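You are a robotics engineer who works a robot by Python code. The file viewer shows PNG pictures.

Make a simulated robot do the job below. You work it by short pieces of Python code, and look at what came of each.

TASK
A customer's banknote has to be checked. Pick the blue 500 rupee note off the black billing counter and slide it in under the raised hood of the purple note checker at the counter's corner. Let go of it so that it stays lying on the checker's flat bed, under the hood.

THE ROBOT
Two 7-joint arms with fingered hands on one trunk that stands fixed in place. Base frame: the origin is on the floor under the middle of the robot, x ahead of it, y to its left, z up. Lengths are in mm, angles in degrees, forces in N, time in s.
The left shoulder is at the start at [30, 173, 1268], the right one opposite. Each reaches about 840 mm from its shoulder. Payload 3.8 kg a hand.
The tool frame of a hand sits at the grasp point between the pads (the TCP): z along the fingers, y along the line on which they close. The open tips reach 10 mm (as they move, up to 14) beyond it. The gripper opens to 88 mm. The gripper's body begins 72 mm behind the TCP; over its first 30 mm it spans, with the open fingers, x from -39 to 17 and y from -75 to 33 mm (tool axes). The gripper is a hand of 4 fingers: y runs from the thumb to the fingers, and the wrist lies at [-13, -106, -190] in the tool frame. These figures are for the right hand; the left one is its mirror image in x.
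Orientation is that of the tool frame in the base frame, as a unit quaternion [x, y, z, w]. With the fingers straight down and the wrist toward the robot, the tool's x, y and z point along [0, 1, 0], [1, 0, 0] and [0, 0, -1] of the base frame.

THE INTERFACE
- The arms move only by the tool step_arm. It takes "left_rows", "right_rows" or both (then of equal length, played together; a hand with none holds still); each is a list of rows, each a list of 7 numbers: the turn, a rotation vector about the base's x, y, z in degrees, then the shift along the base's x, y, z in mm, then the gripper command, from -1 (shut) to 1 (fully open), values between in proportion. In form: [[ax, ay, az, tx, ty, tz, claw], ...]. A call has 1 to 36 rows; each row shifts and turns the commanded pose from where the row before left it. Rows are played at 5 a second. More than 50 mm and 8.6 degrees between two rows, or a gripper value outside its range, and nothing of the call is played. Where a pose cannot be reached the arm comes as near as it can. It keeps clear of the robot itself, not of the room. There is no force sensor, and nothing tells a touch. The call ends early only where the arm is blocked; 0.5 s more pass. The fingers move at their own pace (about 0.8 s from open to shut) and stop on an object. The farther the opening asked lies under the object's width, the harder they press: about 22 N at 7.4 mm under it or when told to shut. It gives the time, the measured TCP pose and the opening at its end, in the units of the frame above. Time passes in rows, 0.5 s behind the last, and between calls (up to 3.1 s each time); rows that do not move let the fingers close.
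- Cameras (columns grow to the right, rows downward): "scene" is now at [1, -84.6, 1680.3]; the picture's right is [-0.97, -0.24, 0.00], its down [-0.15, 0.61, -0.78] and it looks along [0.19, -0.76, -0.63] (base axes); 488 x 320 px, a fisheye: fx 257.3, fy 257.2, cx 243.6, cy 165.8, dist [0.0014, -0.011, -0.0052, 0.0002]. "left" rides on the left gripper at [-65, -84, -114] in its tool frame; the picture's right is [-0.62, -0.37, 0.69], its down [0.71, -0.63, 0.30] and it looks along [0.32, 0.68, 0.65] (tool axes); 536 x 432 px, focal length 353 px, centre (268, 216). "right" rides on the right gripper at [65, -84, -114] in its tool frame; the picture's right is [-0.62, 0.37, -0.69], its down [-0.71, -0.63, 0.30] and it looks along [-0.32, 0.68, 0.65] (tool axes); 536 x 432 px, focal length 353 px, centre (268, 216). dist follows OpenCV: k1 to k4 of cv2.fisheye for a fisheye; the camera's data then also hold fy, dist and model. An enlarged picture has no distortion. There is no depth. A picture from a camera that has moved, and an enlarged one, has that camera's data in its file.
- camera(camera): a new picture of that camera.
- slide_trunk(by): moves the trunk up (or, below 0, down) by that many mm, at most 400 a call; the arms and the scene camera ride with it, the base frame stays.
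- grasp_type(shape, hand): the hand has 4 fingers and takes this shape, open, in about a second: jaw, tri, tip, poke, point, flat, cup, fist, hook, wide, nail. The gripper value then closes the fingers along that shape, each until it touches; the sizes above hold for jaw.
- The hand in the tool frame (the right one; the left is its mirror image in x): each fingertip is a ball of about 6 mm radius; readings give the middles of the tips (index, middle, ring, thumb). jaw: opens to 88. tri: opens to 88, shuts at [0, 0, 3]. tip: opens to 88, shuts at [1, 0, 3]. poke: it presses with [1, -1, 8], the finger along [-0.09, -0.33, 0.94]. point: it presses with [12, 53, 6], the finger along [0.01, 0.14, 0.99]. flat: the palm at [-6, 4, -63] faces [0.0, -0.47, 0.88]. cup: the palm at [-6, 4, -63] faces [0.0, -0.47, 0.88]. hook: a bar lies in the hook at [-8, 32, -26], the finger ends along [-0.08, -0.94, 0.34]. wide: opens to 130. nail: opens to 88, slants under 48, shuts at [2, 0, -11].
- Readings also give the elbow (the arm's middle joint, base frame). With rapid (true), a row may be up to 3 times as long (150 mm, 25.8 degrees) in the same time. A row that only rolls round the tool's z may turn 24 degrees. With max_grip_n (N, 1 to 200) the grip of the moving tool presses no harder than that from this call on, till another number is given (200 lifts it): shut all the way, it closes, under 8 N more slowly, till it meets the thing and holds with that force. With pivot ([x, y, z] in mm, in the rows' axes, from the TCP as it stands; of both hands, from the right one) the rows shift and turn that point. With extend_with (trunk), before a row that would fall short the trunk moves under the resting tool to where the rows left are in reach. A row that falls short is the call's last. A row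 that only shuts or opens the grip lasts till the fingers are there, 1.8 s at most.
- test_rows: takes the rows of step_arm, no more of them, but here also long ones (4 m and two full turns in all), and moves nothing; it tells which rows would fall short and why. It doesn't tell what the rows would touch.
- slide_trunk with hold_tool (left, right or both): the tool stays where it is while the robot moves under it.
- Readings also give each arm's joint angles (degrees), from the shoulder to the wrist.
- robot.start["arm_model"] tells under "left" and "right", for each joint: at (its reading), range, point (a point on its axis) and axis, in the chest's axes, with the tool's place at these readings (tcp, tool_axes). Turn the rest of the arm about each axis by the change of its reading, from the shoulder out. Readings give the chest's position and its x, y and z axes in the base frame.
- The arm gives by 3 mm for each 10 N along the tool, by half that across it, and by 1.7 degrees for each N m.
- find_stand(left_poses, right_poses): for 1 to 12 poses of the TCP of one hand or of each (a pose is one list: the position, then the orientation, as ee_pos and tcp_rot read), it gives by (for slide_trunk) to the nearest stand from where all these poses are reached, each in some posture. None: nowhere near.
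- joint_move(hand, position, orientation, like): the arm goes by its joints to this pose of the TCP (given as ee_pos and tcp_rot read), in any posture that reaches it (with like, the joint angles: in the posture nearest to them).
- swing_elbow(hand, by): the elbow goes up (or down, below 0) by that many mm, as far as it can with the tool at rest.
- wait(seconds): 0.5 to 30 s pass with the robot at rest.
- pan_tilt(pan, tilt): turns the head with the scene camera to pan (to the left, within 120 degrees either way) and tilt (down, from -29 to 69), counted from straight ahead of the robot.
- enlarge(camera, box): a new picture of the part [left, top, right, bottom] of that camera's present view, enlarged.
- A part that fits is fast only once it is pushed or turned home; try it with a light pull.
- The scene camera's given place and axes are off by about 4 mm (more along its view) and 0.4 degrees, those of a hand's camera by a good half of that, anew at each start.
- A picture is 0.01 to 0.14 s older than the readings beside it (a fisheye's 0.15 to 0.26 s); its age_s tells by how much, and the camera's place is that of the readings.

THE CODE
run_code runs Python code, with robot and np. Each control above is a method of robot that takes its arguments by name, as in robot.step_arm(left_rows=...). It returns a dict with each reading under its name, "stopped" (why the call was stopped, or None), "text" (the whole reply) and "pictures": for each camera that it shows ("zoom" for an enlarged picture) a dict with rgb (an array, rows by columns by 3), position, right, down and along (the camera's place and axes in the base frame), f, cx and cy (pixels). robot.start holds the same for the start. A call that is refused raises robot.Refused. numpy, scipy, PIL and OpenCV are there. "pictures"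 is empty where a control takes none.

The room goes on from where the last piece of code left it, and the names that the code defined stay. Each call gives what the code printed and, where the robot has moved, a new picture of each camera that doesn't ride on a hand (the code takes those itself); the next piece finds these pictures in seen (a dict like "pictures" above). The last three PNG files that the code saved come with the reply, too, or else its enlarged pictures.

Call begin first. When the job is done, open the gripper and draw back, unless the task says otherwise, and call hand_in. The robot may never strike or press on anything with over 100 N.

Request:
begin()

```text
The code runs in /workdir/runs/start0.
time_s: 0.0
left_ee_pos: [422.3, -75.4, 1015.9]
left_tcp_rot: [0.707, 0.707, 0.0, 0.0]
left_width: 87.7
left_shape: jaw
left_fingertips: [[-4.9, 48.5, 1.7], [9.2, 50.2, 3.4], [22.7, 49.8, -0.1], [0.5, -50.1, 1.1]]
left_joint angles: [-54.2, 58.4, -21.6, 119.1, 61.0, -23.0, -23.5]
left_elbow: [211.1, 5.1, 1478.9]
right_ee_pos: [339.9, -379.9, 1052.9]
right_tcp_rot: [0.707, 0.707, 0.001, 0.001]
right_width: 87.8
right_shape: jaw
right_fingertips: [[5.0, 48.7, 2.5], [-8.7, 49.9, 3.3], [-23.2, 50.0, -0.3], [-0.1, -49.2, 1.2]]
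right_joint angles: [57.8, 17.0, 12.4, 135.7, -45.4, -15.7, -5.7]
right_elbow: [104.1, -371.9, 1513.8]
trunk travel left (down, up): [-275.0, 315.0]
chest position: [0.0, 0.6, 1268.0]
chest axes: [[1.0, -0.0004, -0.0002], [0.0004, 1.0, 0.0002], [0.0002, -0.0002, 1.0]]
head pan, tilt: [-76.2, 38.7]
at 0 s; pictures: scene
```

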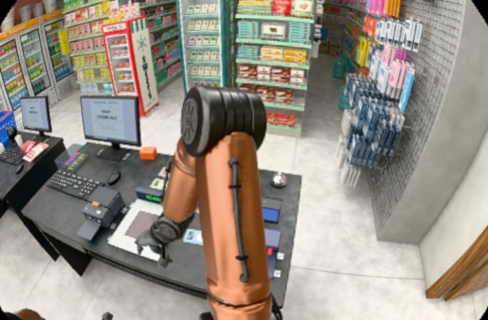

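```python
from PIL import Image
import json
def save(p,name,scale=1):
    im=Image.fromarray(p['rgb'].astype(np.uint8))
    if scale!=1: im=im.resize((int(im.width*scale),int(im.height*scale)),Image.LANCZOS)
    im.save(name)
print({k:(v if k not in('pictures',) else None) for k,v in robot.start.items()})
for c in ['left','right']:
    r=robot.camera(camera=c); p=r['pictures'][c]; save(p,c+'.png',2)
    print({k:v for k,v in p.items() if k!='rgb'})
r=robot.enlarge(camera='scene',box=[130,150,330,310]); save(r['pictures']['zoom'],'z.png')
print({k:v for k,v in r['pictures']['zoom'].items() if k!='rgb'})
```

```text
{'stopped': None, 'text': 'time_s: 0.0\nleft_ee_pos: [422.3, -75.4, 1015.9]\nleft_tcp_rot: [0.707, 0.707, 0.0, 0.0]\nleft_width: 87.7\nleft_shape: jaw\nleft_fingertips: [[-4.9, 48.5, 1.7], [9.2, 50.2, 3.4], [22.7, 49.8, -0.1], [0.5, -50.1, 1.1]]\nleft_joint angles: [-54.2, 58.4, -21.6, 119.1, 61.0, -23.0, -23.5]\nleft_elbow: [211.1, 5.1, 1478.9]\nright_ee_pos: [339.9, -379.9, 1052.9]\nright_tcp_rot: [0.707, 0.707, 0.001, 0.001]\nright_width: 87.8\nright_shape: jaw\nright_fingertips: [[5.0, 48.7, 2.5], [-8.7, 49.9, 3.3], [-23.2, 50.0, -0.3], [-0.1, -49.2, 1.2]]\nright_joint angles: [57.8, 17.0, 12.4, 135.7, -45.4, -15.7, -5.7]\nright_elbow: [104.1, -371.9, 1513.8]\ntrunk travel left (down, up): [-275.0, 315.0]\nchest position: [0.0, 0.6, 1268.0]\nchest axes: [[1.0, -0.0004, -0.0002], [0.0004, 1.0, 0.0002], [0.0002, -0.0002, 1.0]]\nhead pan, tilt: [-76.2, 38.7]', 'time_s': 0.0, 'left_ee_pos': [422.3, -75.4, 1015.9], 'left_tcp_rot': [0.707, 0.707, 0.0, 0.0], 'left_width': 87.7, 'left_shape': 'jaw', 'left_fingertips': [[-4.9, 48.5, 1.7], [9.2, 50.2, 3.4], [22.7, 49.8, -0.1], [0.5, -50.1, 1.1]], 'left_joint angles': [-54.2, 58.4, -21.6, 119.1, 61.0, -23.0, -23.5],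 'left_elbow': [211.1, 5.1, 1478.9], 'right_ee_pos': [339.9, -379.9, 1052.9], 'right_tcp_rot': [0.707, 0.707, 0.001, 0.001], 'right_width': 87.8, 'right_shape': 'jaw', 'right_fingertips': [[5.0, 48.7, 2.5], [-8.7, 49.9, 3.3], [-23.2, 50.0, -0.3], [-0.1, -49.2, 1.2]], 'right_joint angles': [57.8, 17.0, 12.4, 135.7, -45.4, -15.7, -5.7], 'right_elbow': [104.1, -371.9, 1513.8], 'trunk travel left (down, up)': [-275.0, 315.0], 'chest position': [0.0, 0.6, 1268.0], 'chest axes': [[1.0, -0.0004, -0.0002], [0.0004, 1.0, 0.0002], [0.0002, -0.0002, 1.0]], 'head pan, tilt': [-76.2, 38.7], 'pictures': None, 'arm_model': {'left': {'at': [-54.17, 58.42, -21.59, 119.1, 61.0, -23.04, -23.54], 'range': [[-129.0, 129.0], [-84.0, 118.0], [-147.0, 147.0], [2.0, 147.0], [-164.0, 164.0], [-115.0, 115.0], [-172.0, 172.0]], 'point': [[29.8, 119.4, -148.3], [29.7, 173.7, 0.2], [78.0, 128.3, 70.7], [211.2, 6.8, 211.0], [262.2, -30.3, 131.3], [316.3, -61.9, -61.1], [358.5, -61.9, -117.0]], 'axis': [[-0.0002, 0.3431, 0.9393], [0.8108, 0.5499, -0.2007], [-0.4986, 0.4692, -0.7289], [0.641, 0.7656, 0.0543], [-0.2674, 0.1565, 0.9508], [-0.3185, 0.9169, -0.2405], [-0.6021, 0.0003, 0.7984]], 'slides': [False, False, False, False, False, False, False], 'tcp': [422.3, -74.6, -250.9], 'tool_axes': [[0.0003, 1.0, -0.0001], [1.0, -0.0003, 0.0003], [0.0003, -0.0001, -1.0]]}, 'right': {'at': [57.77, 17.01, 12.44, 135.7, -45.36, -15.75, -5.67], 'range': [[-129.0, 129.0], [-84.0, 118.0], [-147.0, 147.0], [2.0, 147.0], [-164.0, 164.0], [-115.0, 115.0], [-172.0, 172.0]], 'point': [[29.8, -119.0, -148.3], [29.7, -173.2, 0.3], [44.8, -227.4, 79.0], [104.1, -372.9, 244.9], [159.9, -397.9, 163.7], [233.5, -392.5, -24.8], [275.6, -392.6, -80.7]], 'axis': [[0.0002, 0.3427, -0.9394], [0.8459, 0.501, 0.183], [0.1558, -0.5602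, 0.8136], [0.7162, 0.6313, 0.2975], [0.3636, 0.0264, -0.9312], [0.0793, 0.9951, 0.0592], [0.6019, -0.0005, -0.7986]], 'slides': [False, False, False, False, False, False, False], 'tcp': [339.4, -380.0, -214.6], 'tool_axes': [[0.0003, 1.0, -0.0003], [1.0, -0.0003, 0.0], [0.0, -0.0003, -1.0]]}}}
{'position': array([ 338.9, -140.8, 1131.2]), 'right': array([-0.3702, -0.6186, -0.693 ]), 'down': array([-0.6296,  0.7156, -0.3025]), 'along': array([ 0.683 ,  0.3245, -0.6543]), 'f': 352.9, 'cx': 268.0, 'cy': 216.0, 'age_s': 0.048}
{'position': array([ 257.4, -314. , 1168.4]), 'right': array([ 0.3687, -0.6199,  0.6925]), 'down': array([-0.6307, -0.7142, -0.3036]), 'along': array([ 0.6828, -0.3249, -0.6543]), 'f': 352.9, 'cx': 268.0, 'cy': 216.0, 'age_s': 0.044}
{'position': array([ 1.0000e+00, -8.4600e+01,  1.6803e+03]), 'right': array([-9.714e-01, -2.374e-01,  2.000e-04]), 'down': array([-0.1486,  0.6077, -0.7802]), 'along': array([ 0.1851, -0.7579, -0.6256]), 'f': 523.7, 'cx': 281.4, 'cy': 82.3, 'age_s': 0.163}
at 0 s; pictures: left.png, right.png, z.png
```

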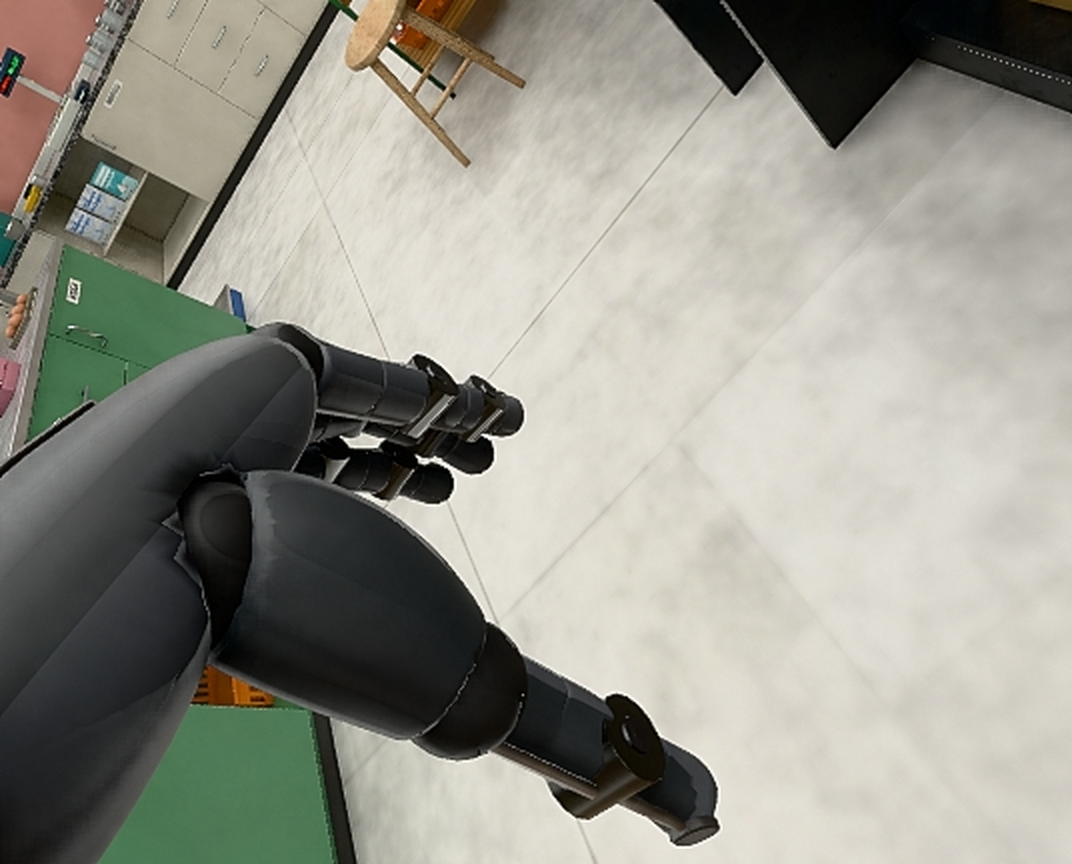

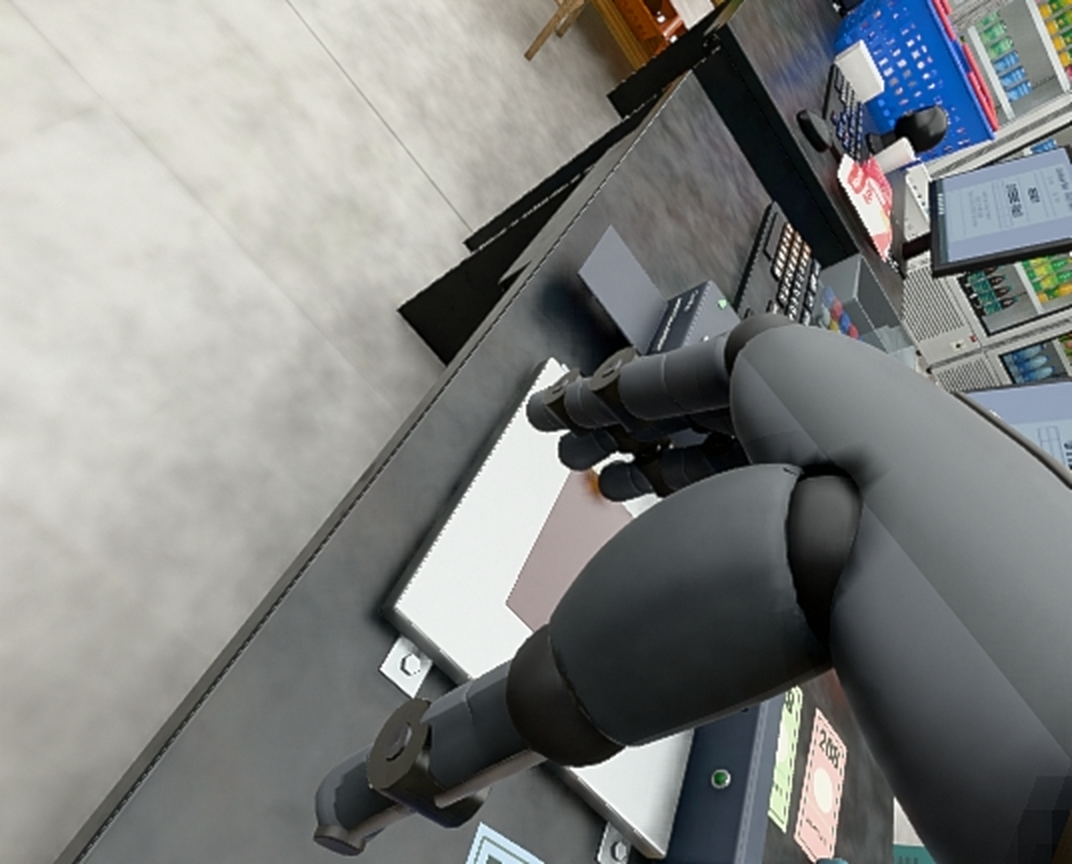

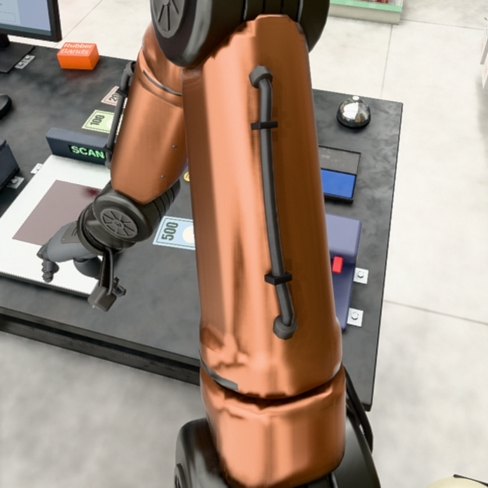

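```python
from scipy.spatial.transform import Rotation as R
import cv2
S={}
def upd(r):
    S.update({k:v for k,v in r.items() if k not in('pictures','text')}); return r
upd(robot.start)
def pose(h='right'):
    return np.array(S[h+'_ee_pos'],float), R.from_quat(S[h+'_tcp_rot'])
def rows_to(p,Rt=None,g=1,h='right',step=40,astep=7,frm=None):
    p0,R0=pose(h) if frm is None else frm
    if Rt is None: Rt=R0
    d=np.array(p,float)-p0; rv=(Rt*R0.inv()).as_rotvec(degrees=True)
    n=int(max(1,np.ceil(np.linalg.norm(d)/step),np.ceil(np.linalg.norm(rv)/astep)))
    return [list(map(float,np.r_[rv/n,d/n,g]))]*n
def st(r,h='right'):
    print('stopped',r['stopped'],'t',r['time_s'],h,r[h+'_ee_pos'],r[h+'_tcp_rot'],'w',r[h+'_width'],'j',r[h+'_joint angles'],'elb',r[h+'_elbow'],'chest',r['chest position'])
def go(p,Rt=None,g=1,h='right',step=40,astep=7,**kw):
    rows=rows_to(p,Rt,g,h,step,astep)
    r=upd(robot.step_arm(**{h+'_rows':rows},**kw)); st(r,h); return r
go([400,250,1050],h='left')
print(robot.test_rows(right_rows=rows_to([420,-50,1080]))['text'])
go([420,-50,1080])
r=robot.enlarge(camera='scene',box=[130,150,330,310]); save(r['pictures']['zoom'],'z.png',2)
```

```text
stopped None t 2.5 left [398.6, 251.3, 1049.7] [0.708, 0.706, 0.0, 0.0] w 87.7 j [0.4, 25.4, -21.6, 140.0, -9.2, -25.5, -13.6] elb [196.8, 282.1, 1524.6] chest [0.2, 0.2, 1268.0]
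every row is in reach
right fingertips at the last pose, as now bent (base frame): [[469.0, -45.0, 1078.0], [470.0, -59.0, 1077.0], [470.0, -73.0, 1080.0], [370.0, -50.0, 1079.0]]
stopped None t 4.8 right [420.4, -49.5, 1079.8] [0.708, 0.707, 0.001, 0.0] w 87.9 j [-20.9, 33.9, -0.6, 134.7, 56.2, -33.9, -45.3] elb [227.3, -191.0, 1527.6] chest [-0.1, 0.3, 1268.3]
at 5 s; pictures: scene, z.png
```

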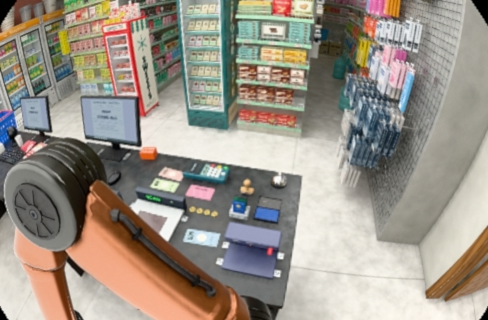

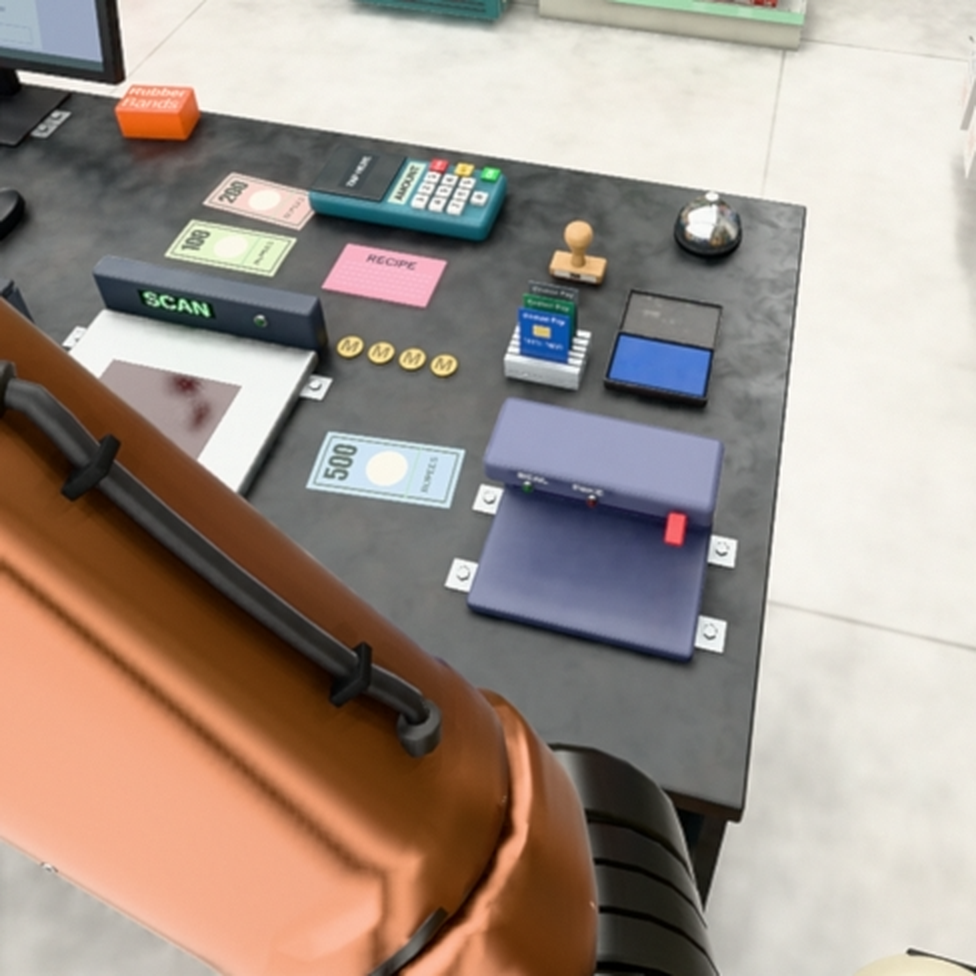

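```python
P={}
def zoom(cam,box,name,scale=2):
    r=robot.enlarge(camera=cam,box=box); p=r['pictures']['zoom']; P[name]=p; save(p,name+'.png',scale)
    print(name,p['rgb'].shape,{k:v for k,v in p.items() if k!='rgb'}); return p
def cam(c,name,scale=2):
    r=robot.camera(camera=c); p=r['pictures'][c]; P[name]=p; save(p,name+'.png',scale); return p
def ray(p,u,v,s=2):
    u=(u+.5)/s-.5; v=(v+.5)/s-.5
    d=np.array(p['along'])+np.array(p['right'])*(u-p['cx'])/p['f']+np.array(p['down'])*(v-p['cy'])/p['f']
    return np.array(p['position'],float), d/np.linalg.norm(d)
def onz(p,u,v,z,s=2):
    o,d=ray(p,u,v,s); return o+d*(z-o[2])/d[2]
def tri(*rays):
    A=np.zeros((3,3));b=np.zeros(3)
    for o,d in rays:
        M=np.eye(3)-np.outer(d,d);A+=M;b+=M@o
    x=np.linalg.solve(A,b)
    return x.round(1),[round(float(np.linalg.norm(np.cross(x-o,d))),1) for o,d in rays]
def proj(p,X,s=2):
    d=np.array(X,float)-p['position']; z=d@p['along']
    return np.array([(p['cx']+p['f']*(d@p['right'])/z+.5)*s-.5,(p['cy']+p['f']*(d@p['down'])/z+.5)*s-.5])
zoom('scene',[175,205,235,265],'a1')
zoom('scene',[210,208,290,288],'a2')
```

```text
a1 (488, 488, 3) {'position': array([ 1.0000e+00, -8.5000e+01,  1.6806e+03]), 'right': array([-9.713e-01, -2.377e-01,  1.000e-04]), 'down': array([-0.1488,  0.6078, -0.78  ]), 'along': array([ 0.1854, -0.7577, -0.6257]), 'f': 1820.5, 'cx': 536.6, 'cy': -275.3, 'age_s': 0.185}
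a2 (488, 488, 3) {'position': array([ 1.0000e+00, -8.5000e+01,  1.6806e+03]), 'right': array([-9.713e-01, -2.377e-01,  1.000e-04]), 'down': array([-0.1488,  0.6078, -0.78  ]), 'along': array([ 0.1854, -0.7577, -0.6257]), 'f': 1373.2, 'cx': 205.9, 'cy': -227.4, 'age_s': 0.185}
at 5 s; pictures: a1.png, a2.png
```

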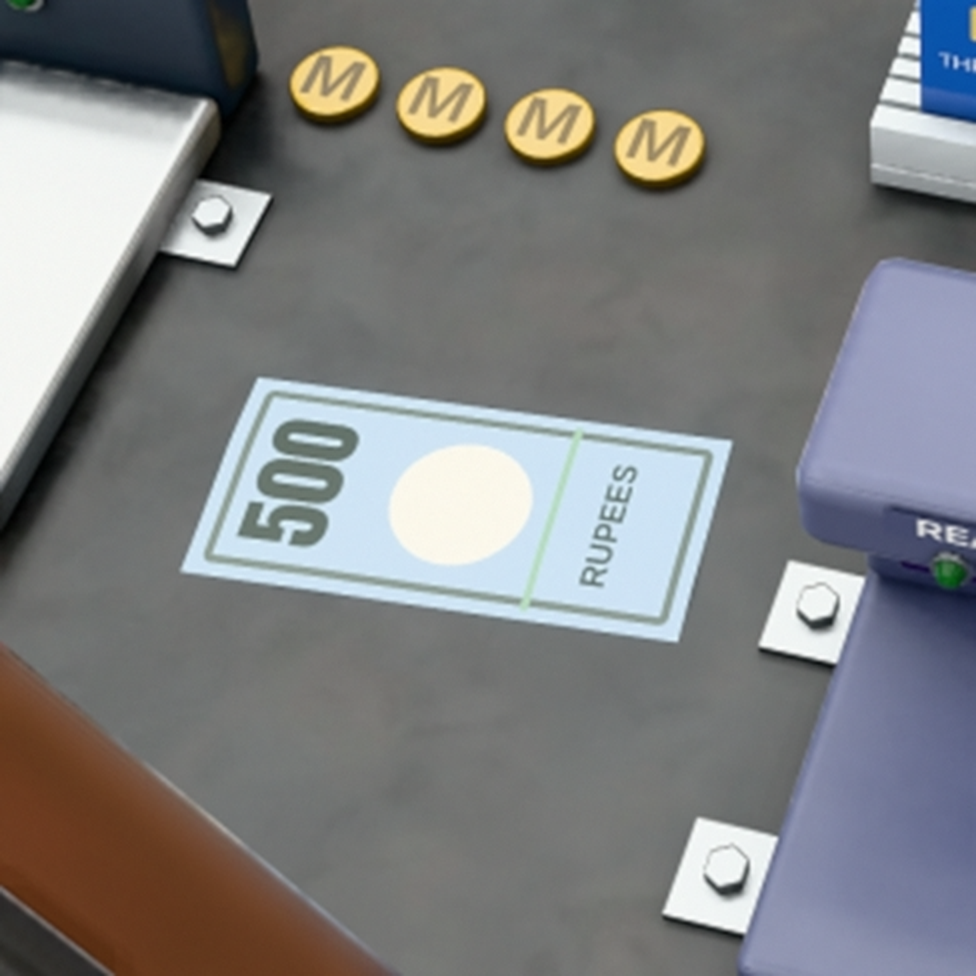

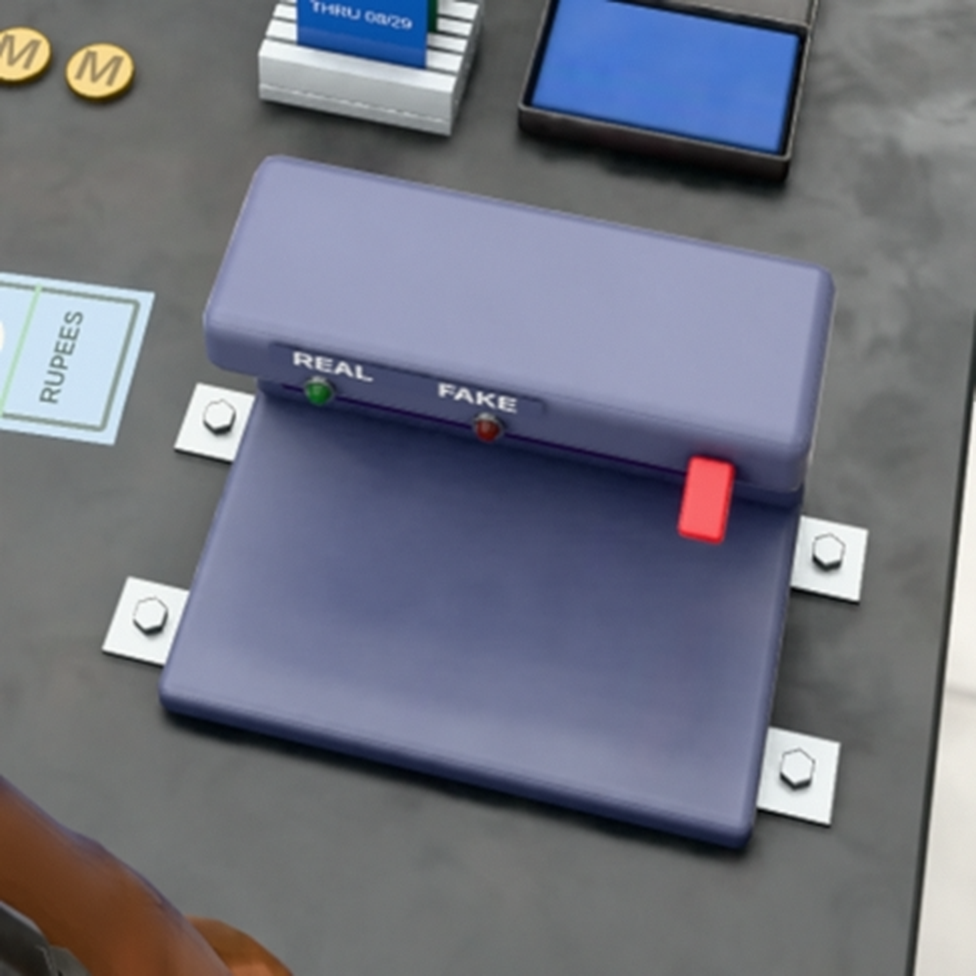

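```python
N1=[(258,377),(733,440),(679,642),(181,571)]
for z in (750,800,850,900):
    q=[onz(P['a1'],*c,z) for c in N1]
    print(z,np.round(q,0).tolist(),[round(np.linalg.norm(q[i]-q[(i+1)%4]),1) for i in range(4)])
r=upd(robot.slide_trunk(by=250)); st(r)
zoom('scene',[165,215,305,320],'b0')
```

```text
750 [[413.0, -706.0, 750.0], [263.0, -718.0, 750.0], [257.0, -648.0, 750.0], [407.0, -636.0, 750.0]] [np.float64(150.8), np.float64(70.7), np.float64(150.9), np.float64(70.3)]
800 [[391.0, -672.0, 800.0], [249.0, -684.0, 800.0], [243.0, -618.0, 800.0], [385.0, -606.0, 800.0]] [np.float64(142.7), np.float64(66.9), np.float64(142.8), np.float64(66.5)]
850 [[369.0, -639.0, 850.0], [235.0, -650.0, 850.0], [229.0, -587.0, 850.0], [363.0, -576.0, 850.0]] [np.float64(134.6), np.float64(63.1), np.float64(134.7), np.float64(62.7)]
900 [[347.0, -606.0, 900.0], [221.0, -616.0, 900.0], [215.0, -557.0, 900.0], [342.0, -547.0, 900.0]] [np.float64(126.5), np.float64(59.3), np.float64(126.6), np.float64(58.9)]
stopped None t 8.4 right [419.5, -49.8, 1329.5] [0.708, 0.707, 0.001, 0.001] w 87.9 j [-20.9, 33.3, -0.4, 134.8, 57.1, -33.7, -46.2] elb [222.2, -189.9, 1771.9] chest [0.9, -0.4, 1514.9]
b0 (488, 488, 3) {'position': array([ 8.0000e-01, -8.4300e+01,  1.9275e+03]), 'right': array([-0.9713, -0.2378,  0.    ]), 'down': array([-0.1487,  0.6075, -0.7803]), 'along': array([ 0.1855, -0.7579, -0.6254]), 'f': 760.9, 'cx': 275.6, 'cy': -100.7, 'age_s': 0.159}
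at 8 s; pictures: scene, b0.png
```

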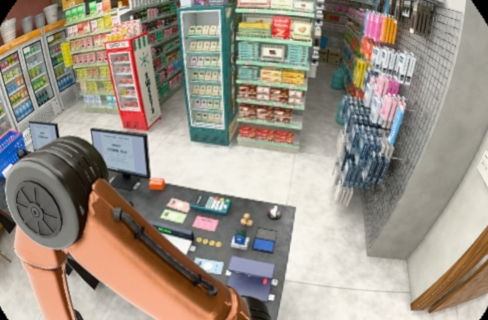

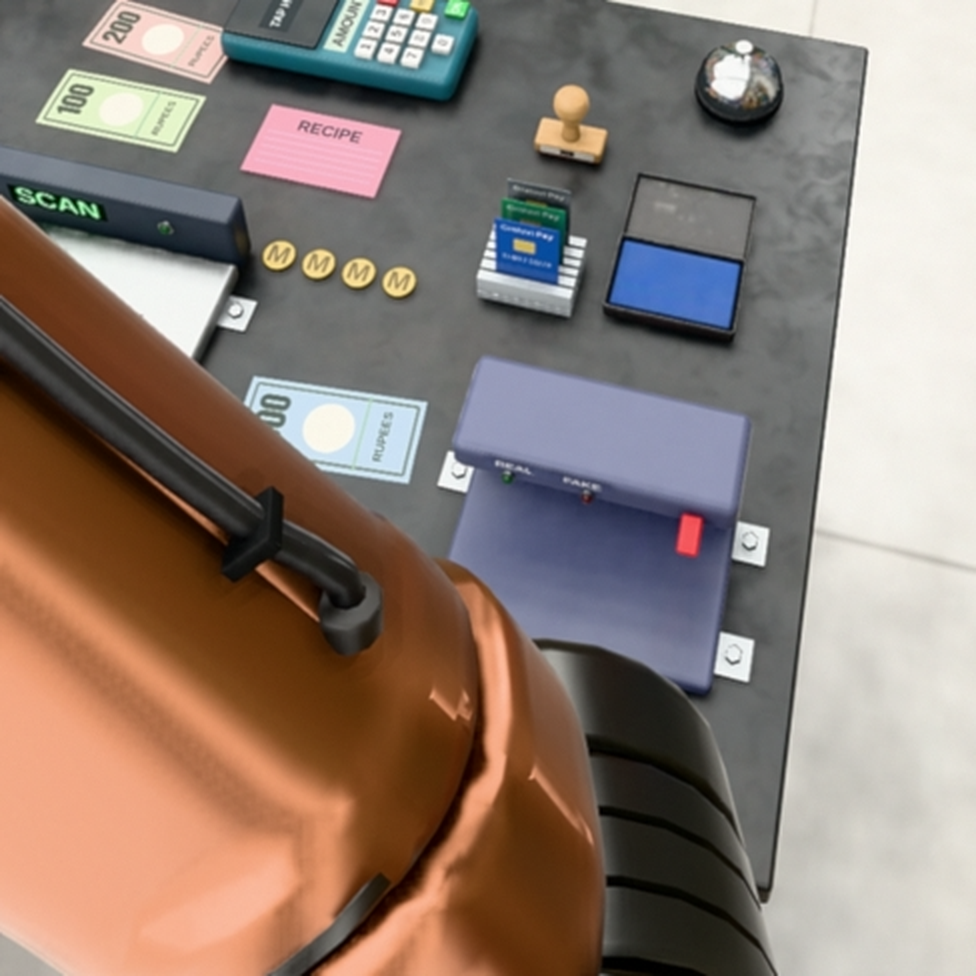

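```python
for a,b in [((258,377),(253,376)),((733,440),(427,401)),((679,642),(409,483)),((660,147),(399,281))]:
    print(tri(ray(P['a1'],*a),ray(P['b0'],*b)))
r=upd(robot.slide_trunk(by=-250)); st(r)
r=upd(robot.slide_trunk(by=-200)); st(r)
```

```text
(array([ 394.4, -676.8,  792.9]), [0.3, 0.3])
(array([ 251.8, -691. ,  790. ]), [0.2, 0.2])
(array([ 244.7, -622. ,  792.8]), [0.1, 0.1])
(array([ 307.7, -789.5,  791.7]), [0.2, 0.2])
stopped None t 12.0 right [419.6, -49.5, 1080.8] [0.707, 0.707, 0.001, 0.001] w 87.9 j [-20.5, 33.7, -0.2, 134.8, 56.4, -34.0, -45.7] elb [227.6, -188.6, 1525.2] chest [-0.1, 1.1, 1268.2]
stopped None t 15.0 right [419.6, -50.4, 879.9] [0.707, 0.707, 0.001, 0.001] w 87.9 j [-20.5, 33.8, -0.2, 134.8, 56.2, -34.0, -45.6] elb [227.0, -191.3, 1329.0] chest [1.4, 0.1, 1069.0]
at 15 s; pictures: scene
```

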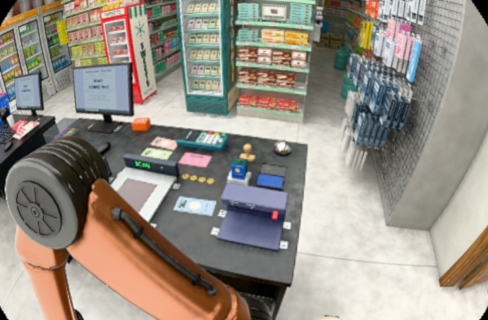

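```python
zoom('scene',[165,175,225,235],'c1')
zoom('scene',[208,175,298,265],'c2')
zoom('scene',[130,130,310,310],'c3')
```

```text
c1 (488, 488, 3) {'position': array([ 1.4000e+00, -8.4300e+01,  1.4813e+03]), 'right': array([-9.713e-01, -2.378e-01,  4.000e-04]), 'down': array([-0.1491,  0.6075, -0.7802]), 'along': array([ 0.1853, -0.7579, -0.6255]), 'f': 1820.5, 'cx': 604.4, 'cy': -48.1, 'age_s': 0.163}
c2 (488, 488, 3) {'position': array([ 1.4000e+00, -8.4300e+01,  1.4813e+03]), 'right': array([-9.713e-01, -2.378e-01,  4.000e-04]), 'down': array([-0.1491,  0.6075, -0.7802]), 'along': array([ 0.1853, -0.7579, -0.6255]), 'f': 1295.1, 'cx': 192.2, 'cy': -46.5, 'age_s': 0.163}
c3 (488, 488, 3) {'position': array([ 1.4000e+00, -8.4300e+01,  1.4813e+03]), 'right': array([-9.713e-01, -2.378e-01,  4.000e-04]), 'down': array([-0.1491,  0.6075, -0.7802]), 'along': array([ 0.1853, -0.7579, -0.6255]), 'f': 584.6, 'cx': 314.1, 'cy': 88.2, 'age_s': 0.163}
at 15 s; pictures: c1.png, c2.png, c3.png
```

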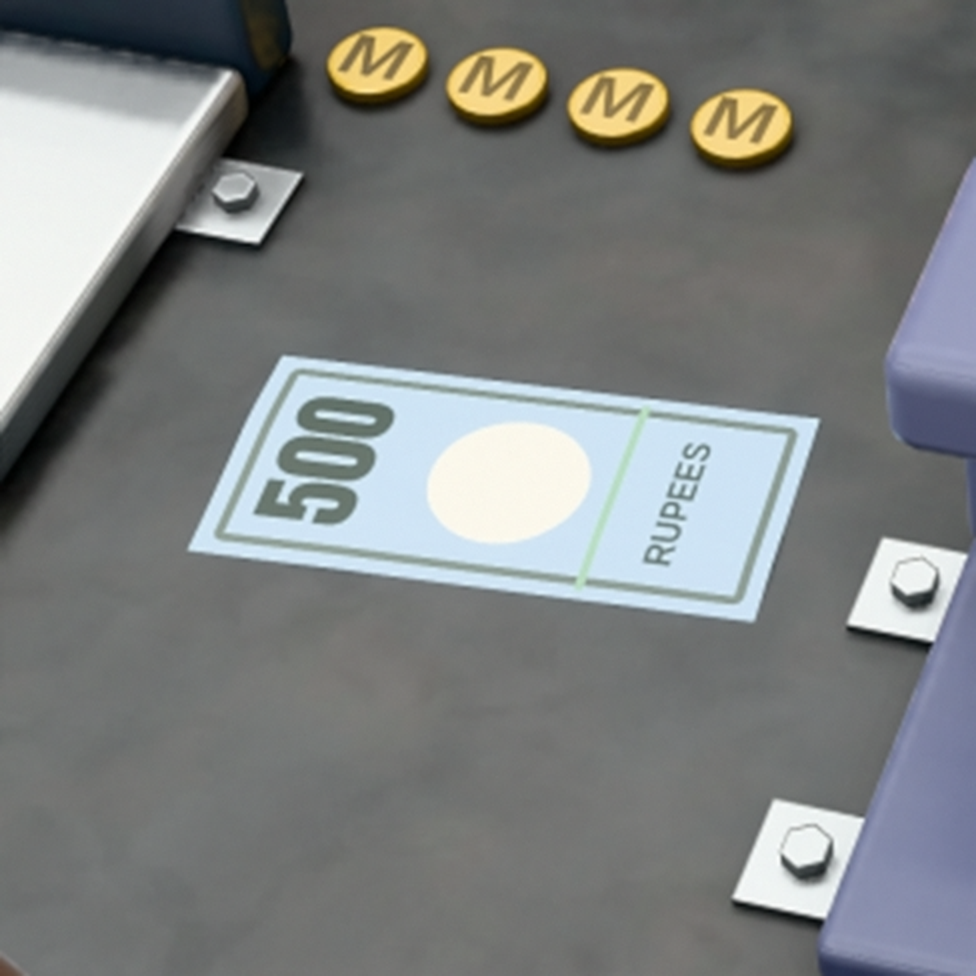

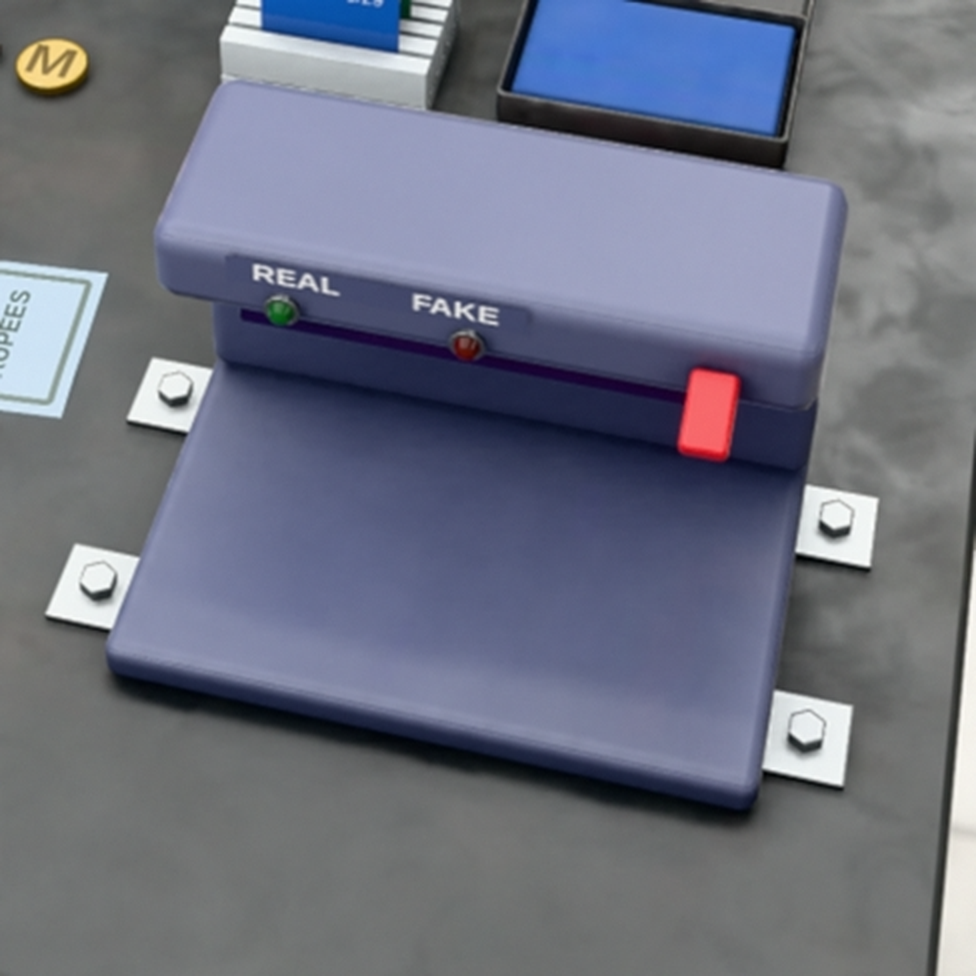

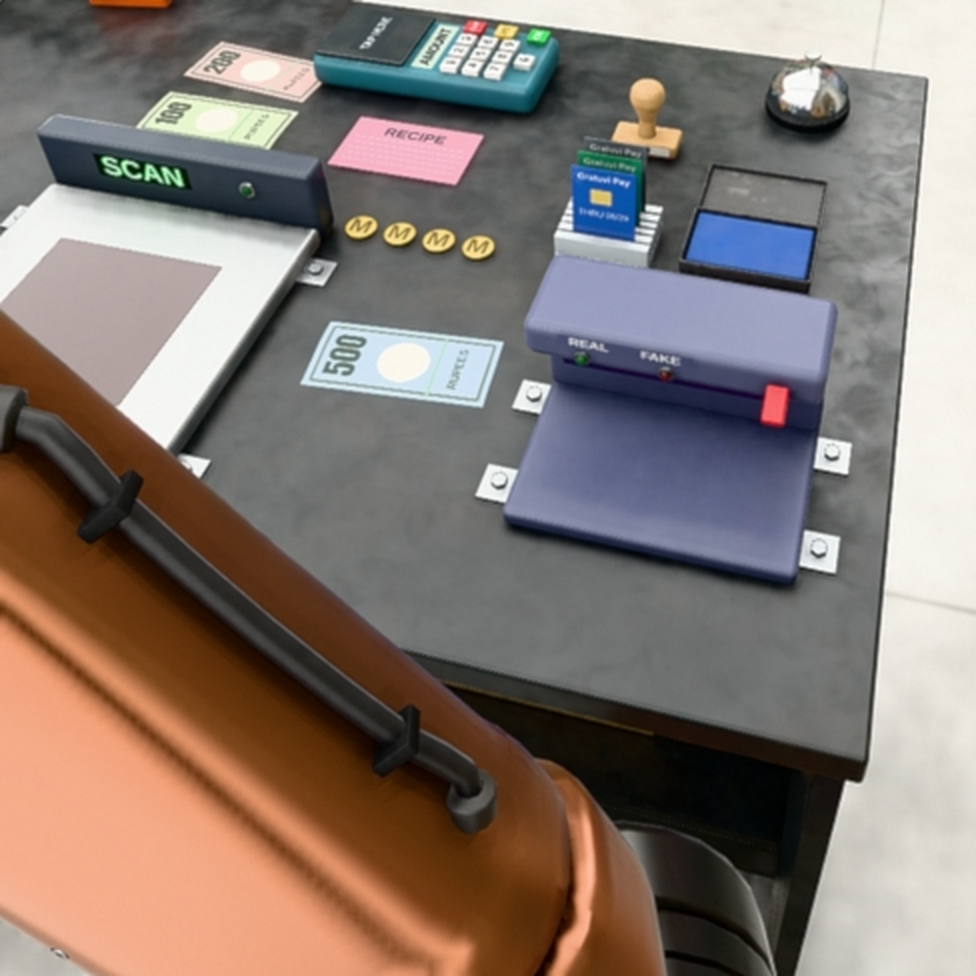

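```python
print('note')
for a,b,c in [((258,377),(253,376),(282,355)),((733,440),(427,401),(820,419)),((679,642),(409,483),(754,622)),((181,571),None,(188,550))]:
    rr=[ray(P['a1'],*a),ray(P['c1'],*c)]+([ray(P['b0'],*b)] if b else [])
    print(tri(*rr))
F={'boltFR':((797,767),(733,654),(806,729)),'boltBR':((828,549),(750,540),(835,517)),'boltBL':((218,415),(459,469),(175,386)),'boltFL':((149,614),None,(98,578)),
'green':((318,392),(508,477),(280,312)),'red':((486,429),(587,497),(465,347)),'tabFR':((722,541),(697,556),(726,459)),'tabFL':((680,534),(678,553),(680,452)),'tabBR':((733,462),(702,517),(739,375)),
'hoodTBR':((830,270),(750,417),(843,188)),'hoodTBL':((268,157),(481,358),(228,82)),'hoodTFL':((207,315),(454,440),(160,232)),'hoodBFL':((212,365),(458,460),(165,290)),'hoodBFR':((803,487),(735,520),(812,404)),
'bedFR':((748,828),(708,683),(754,787)),'bedFL':((163,690),None,(110,647)),'bedBL':((258,392),None,(218,360)),'bedBR':((800,505),None,(803,468)),
'plateFRc':((830,824),(750,681),(843,786)),'plateFLc':((103,650),None,(46,617))}
for k,(a,b,c) in F.items():
    rr=[ray(P['a2'],*a),ray(P['c2'],*c)]+([ray(P['b0'],*b)] if b else [])
    print(k,tri(*rr))
for c in [(866,762),(927,77),(410,650),(640,706)]: print(onz(P['c3'],*c,792).round())
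for c in [(168,455),(318,235),(210,460),(336,262)]: print(onz(P['c3'],*c,792).round(),onz(P['c3'],*c,815).round())
```

```text
note
(array([ 393.4, -674.5,  796.5]), [0.8, 0.8, 0.2])
(array([ 251.4, -689. ,  793.2]), [0.6, 0.7, 0.2])
(array([ 244.9, -621. ,  794.3]), [0.5, 1.1, 0.6])
(array([ 386.9, -607. ,  797.5]), [0.8, 0.8])
boltFR (array([ -14.1, -556.6,  799. ]), [0.4, 0.2, 0.3])
boltBR (array([ -14.4, -638.2,  798.8]), [0.4, 0.2, 0.2])
boltBL (array([ 209.3, -636.6,  803. ]), [0.1, 0.6, 0.5])
boltFL (array([ 210.5, -557.4,  799.8]), [0.4, 0.4])
green (array([ 156.3, -589.7,  903.4]), [0.2, 0.8, 0.7])
red (array([  99.9, -588.9,  903.8]), [0.1, 0.5, 0.4])
tabFR (array([  20. , -570.2,  898.7]), [0.4, 0.3, 0.3])
tabFL (array([  32.9, -568.5,  900.1]), [0.5, 0.4, 0.5])
tabBR (array([  20.5, -590.2,  912. ]), [0.3, 0.1, 0.2])
hoodTBR (array([-6.000e-01, -6.633e+02,  9.215e+02]), [0.2, 0.1, 0.1])
hoodTBL (array([ 193.4, -660.1,  925.8]), [0.8, 0.3, 0.9])
hoodTFL (array([ 196.8, -599.7,  917.6]), [0.3, 0.2, 0.1])
hoodBFL (array([ 194.9, -596.9,  895.3]), [0.4, 0.8, 0.9])
hoodBFR (array([  -1.6, -604.3,  888.3]), [1.7, 0.8, 0.9])
bedFR (array([  -0.9, -534.4,  796.7]), [0.6, 0.5, 1.1])
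bedFL (array([ 195.1, -526.5,  811. ]), [0.6, 0.6])
bedBL (array([ 196. , -643.6,  811.9]), [0.3, 0.3])
bedBR (array([  -2.2, -646.2,  810. ]), [0.4, 0.4])
plateFRc (array([ -27.6, -545.1,  790.6]), [0.2, 0.2, 0.4])
plateFLc (array([ 224.1, -545.3,  791.3]), [0.7, 0.7])
[ -57. -425.  792.]
[  -60. -1158.   792.]
[ 226. -427.  792.]
[  78. -426.  792.]
[ 454. -526.  792.] [ 439. -511.  815.]
[ 454. -774.  792.] [ 439. -751.  815.]
[ 422. -529.  792.] [ 408. -514.  815.]
[ 423. -745.  792.] [ 409. -723.  815.]
at 15 s; pictures: none, as the robot has not moved
```

```python
r=upd(robot.slide_trunk(by=150)); st(r)
Rd=R.from_quat([1,0,0,0])
def tilt(a,yaw=0): return R.from_euler('z',yaw,degrees=True)*R.from_euler('x',-a,degrees=True)*Rd
print(tilt(30).as_matrix().round(2))
poses=[[319,-648,797]+list(Rd.as_quat()),[319,-648,950]+list(Rd.as_quat()),[98,-550,815]+list(Rd.as_quat()),[98,-610,817]+list(tilt(40).as_quat()),[98,-520,850]+list(tilt(40).as_quat())]
print(robot.find_stand(right_poses=[list(map(float,p)) for p in poses])['text'])
rows=rows_to([360,-380,1030],tilt(0,45))
rows+=rows_to([319,-600,960],Rd,frm=(np.array([360,-380,1030]),tilt(0,45)))
print(len(rows),robot.test_rows(right_rows=rows)['text'])
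```

```text
stopped None t 17.4 right [419.6, -48.7, 1029.2] [0.707, 0.707, 0.001, 0.001] w 87.9 j [-20.7, 33.6, -0.3, 134.8, 56.5, -33.9, -45.7] elb [224.4, -187.8, 1477.0] chest [-1.1, 0.3, 1216.5]
[[ 1.    0.    0.  ]
 [ 0.   -0.87 -0.5 ]
 [ 0.    0.5  -0.87]]
by: 0.0
16 every row is in reach
right fingertips at the last pose, as now bent (base frame): [[324.0, -650.0, 959.0], [310.0, -651.0, 958.0], [296.0, -651.0, 961.0], [319.0, -551.0, 960.0]]
at 17 s; pictures: scene
```

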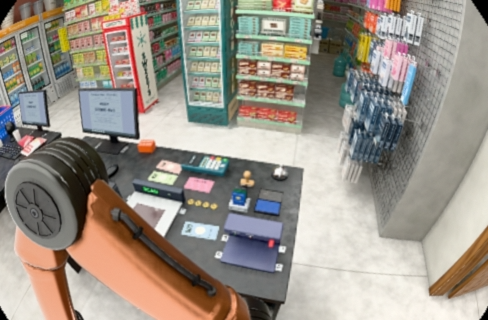

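```python
r=upd(robot.step_arm(right_rows=rows)); st(r)
p=cam('right','r1')
print({k:v for k,v in p.items() if k!='rgb'})
```

```text
stopped None t 21.1 right [318.5, -601.4, 962.2] [1.0, 0.0, 0.002, -0.001] w 87.9 j [22.1, 38.5, -36.6, 106.4, 80.6, -16.0, -40.0] elb [229.3, -351.9, 1403.1] chest [-0.4, 0.0, 1218.6]
{'position': array([ 383.6, -515.3, 1077. ]), 'right': array([-0.6221, -0.3692,  0.6904]), 'down': array([-0.7135,  0.6304, -0.3059]), 'along': array([-0.3223, -0.6829, -0.6556]), 'f': 352.9, 'cx': 268.0, 'cy': 216.0, 'age_s': 0.035}
at 21 s; pictures: scene, r1.png
```

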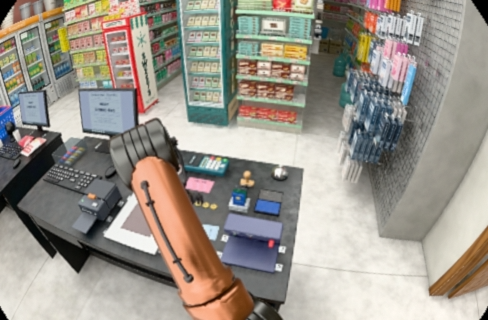

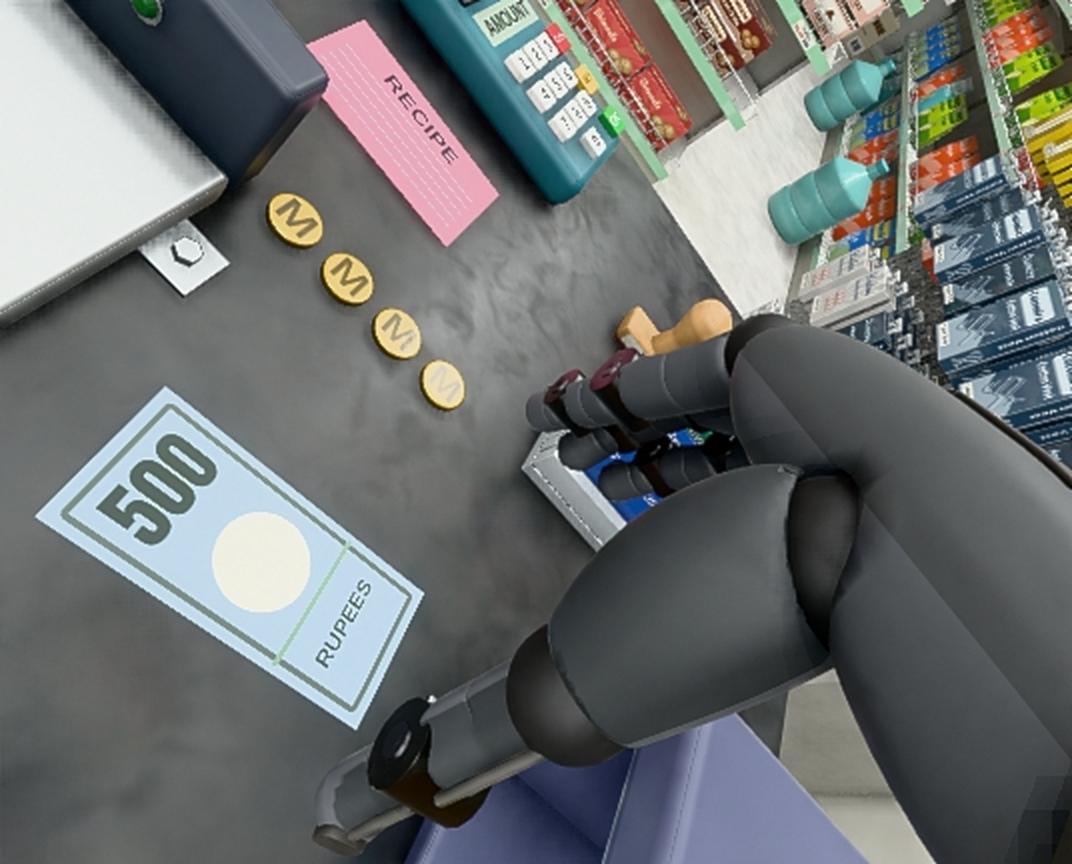

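```python
C1=[(166,386),(424,594),(356,729),(36,516)]
for c,a,cc in zip(C1,N1,[(282,355),(820,419),(754,622),(188,550)]):
    print(tri(ray(P['r1'],*c),ray(P['a1'],*a),ray(P['c1'],*cc)),onz(P['r1'],*c,793).round(1))
go([319,-560,870],Rd)
p=cam('right','r2')
```

```text
(array([ 395.5, -672.7,  793.8]), [6.6, 3.8, 3.0]) [ 398.2 -666.3  793. ]
(array([ 250.8, -683.5,  795.5]), [5.8, 3.4, 2.6]) [ 252.3 -678.4  793. ]
(array([ 245. , -615.7,  796.8]), [6.1, 3.8, 2.4]) [ 246.7 -611.   793. ]
(array([ 387.5, -602.4,  799.7]), [6.9, 4.3, 2.7]) [ 391.9 -598.6  793. ]
stopped None t 22.3 right [320.0, -557.5, 869.1] [1.0, 0.0, 0.001, -0.001] w 87.9 j [29.4, 49.4, -25.0, 107.6, 57.2, -26.3, -11.8] elb [255.9, -369.8, 1343.1] chest [-0.2, -0.2, 1218.6]
at 22 s; pictures: scene, r2.png
```

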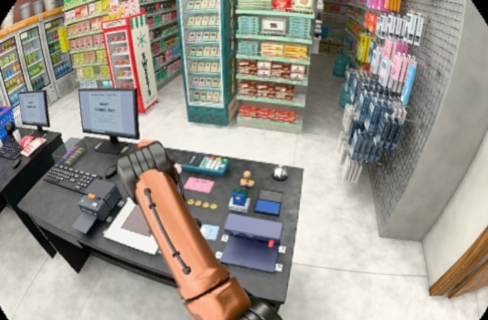

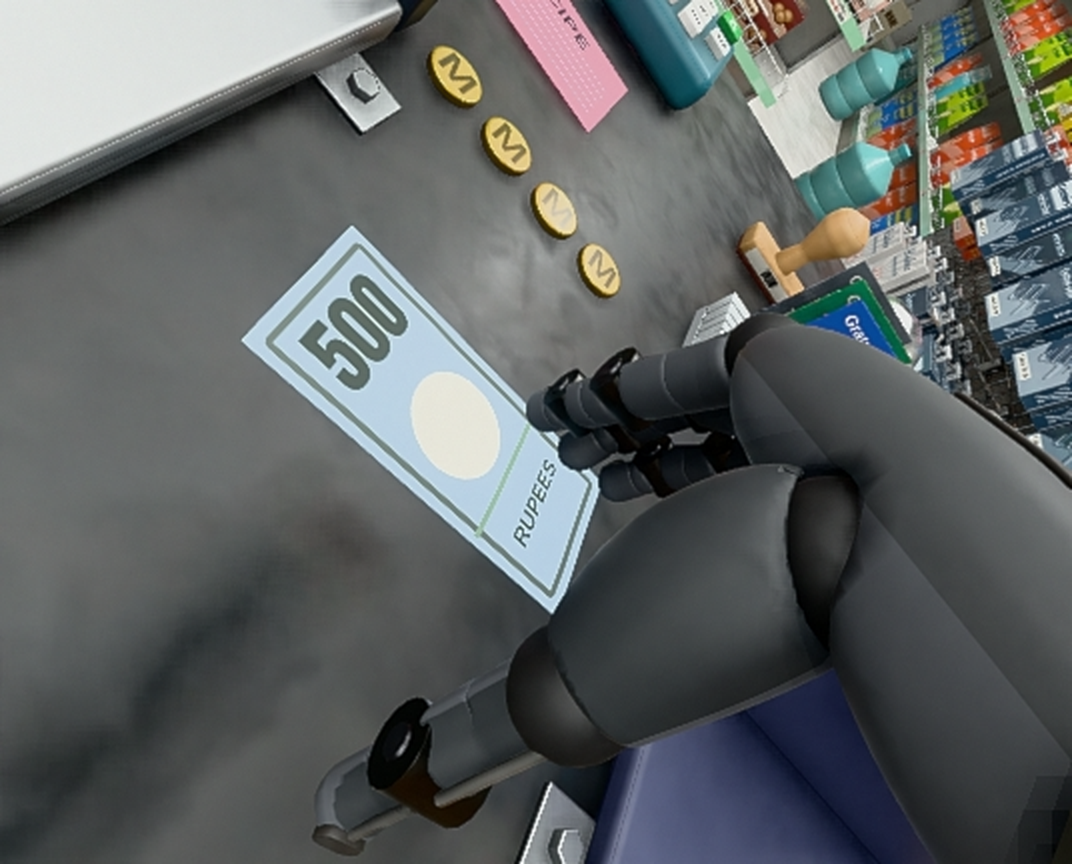

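```python
C2=[(352,226),None,(553,613),(242,340)]
for c,c2 in zip(C1,C2):
    if c2: print(tri(ray(P['r1'],*c),ray(P['r2'],*c2)),onz(P['r2'],*c2,793).round(1))
for a,b in [((296,219),(455,75)),((443,384),(599,270)),((186,295),(361,134)),((448,246),(590,131))]:
    print(tri(ray(P['r1'],*a),ray(P['r2'],*b)))
for g in (0.5,0.2,0,-0.3,-0.6,-0.8,-1):
    r=upd(robot.step_arm(right_rows=[[0,0,0,0,0,0,g]]))
    print(g,r['right_width'],r['right_fingertips'],r['right_ee_pos'])
p=cam('right','r3')
```

```text
(array([ 397. , -660.2,  804.5]), [0.6, 0.6]) [ 397.1 -672.1  793. ]
(array([ 252.4, -607.6,  803.7]), [0.5, 0.5]) [ 245.1 -615.7  793. ]
(array([ 391.1, -594.8,  805.9]), [0.4, 0.4]) [ 391.  -603.6  793. ]
(array([ 418.8, -767.7,  807.5]), [0.4, 0.4])
(array([ 312.1, -767.3,  806.8]), [0.5, 0.5])
(array([ 419.7, -696.2,  804.2]), [0.4, 0.4])
(array([ 360.5, -841.8,  808.1]), [0.4, 0.4])
0.5 66.1 [[4.5, 39.1, 3.3], [-8.8, 38.4, 2.5], [-23.3, 40.4, 0.1], [0.4, -39.8, 2.8]] [320.1, -557.7, 869.3]
0.2 52.8 [[4.7, 31.5, 2.9], [-8.5, 31.5, 3.0], [-23.0, 33.5, 0.3], [0.0, -31.8, 3.0]] [320.1, -557.7, 869.3]
0 42.6 [[5.1, 29.1, 2.9], [-9.0, 27.0, 2.4], [-23.2, 27.8, -0.1], [-0.2, -27.7, 1.5]] [320.1, -557.7, 869.3]
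-0.3 28.3 [[5.1, 18.8, 2.8], [-9.5, 20.3, 3.1], [-22.9, 22.2, -0.3], [1.5, -16.2, 1.7]] [320.1, -557.7, 869.3]
-0.6 19.2 [[5.4, 14.2, 3.4], [-8.9, 14.7, 3.1], [-23.3, 16.4, -0.4], [0.4, -14.5, 2.1]] [320.1, -557.7, 869.3]
-0.8 8.9 [[5.2, 10.3, 3.5], [-9.1, 10.9, 3.1], [-23.1, 11.9, -0.6], [-0.1, -10.2, 2.4]] [320.1, -557.7, 869.3]
-1 0.0 [[6.4, 1.8, 3.4], [-9.2, 2.2, 1.7], [-23.2, 1.8, 1.0], [-1.7, -2.4, 1.4]] [320.1, -557.7, 869.3]
at 30 s; pictures: scene, r3.png
```

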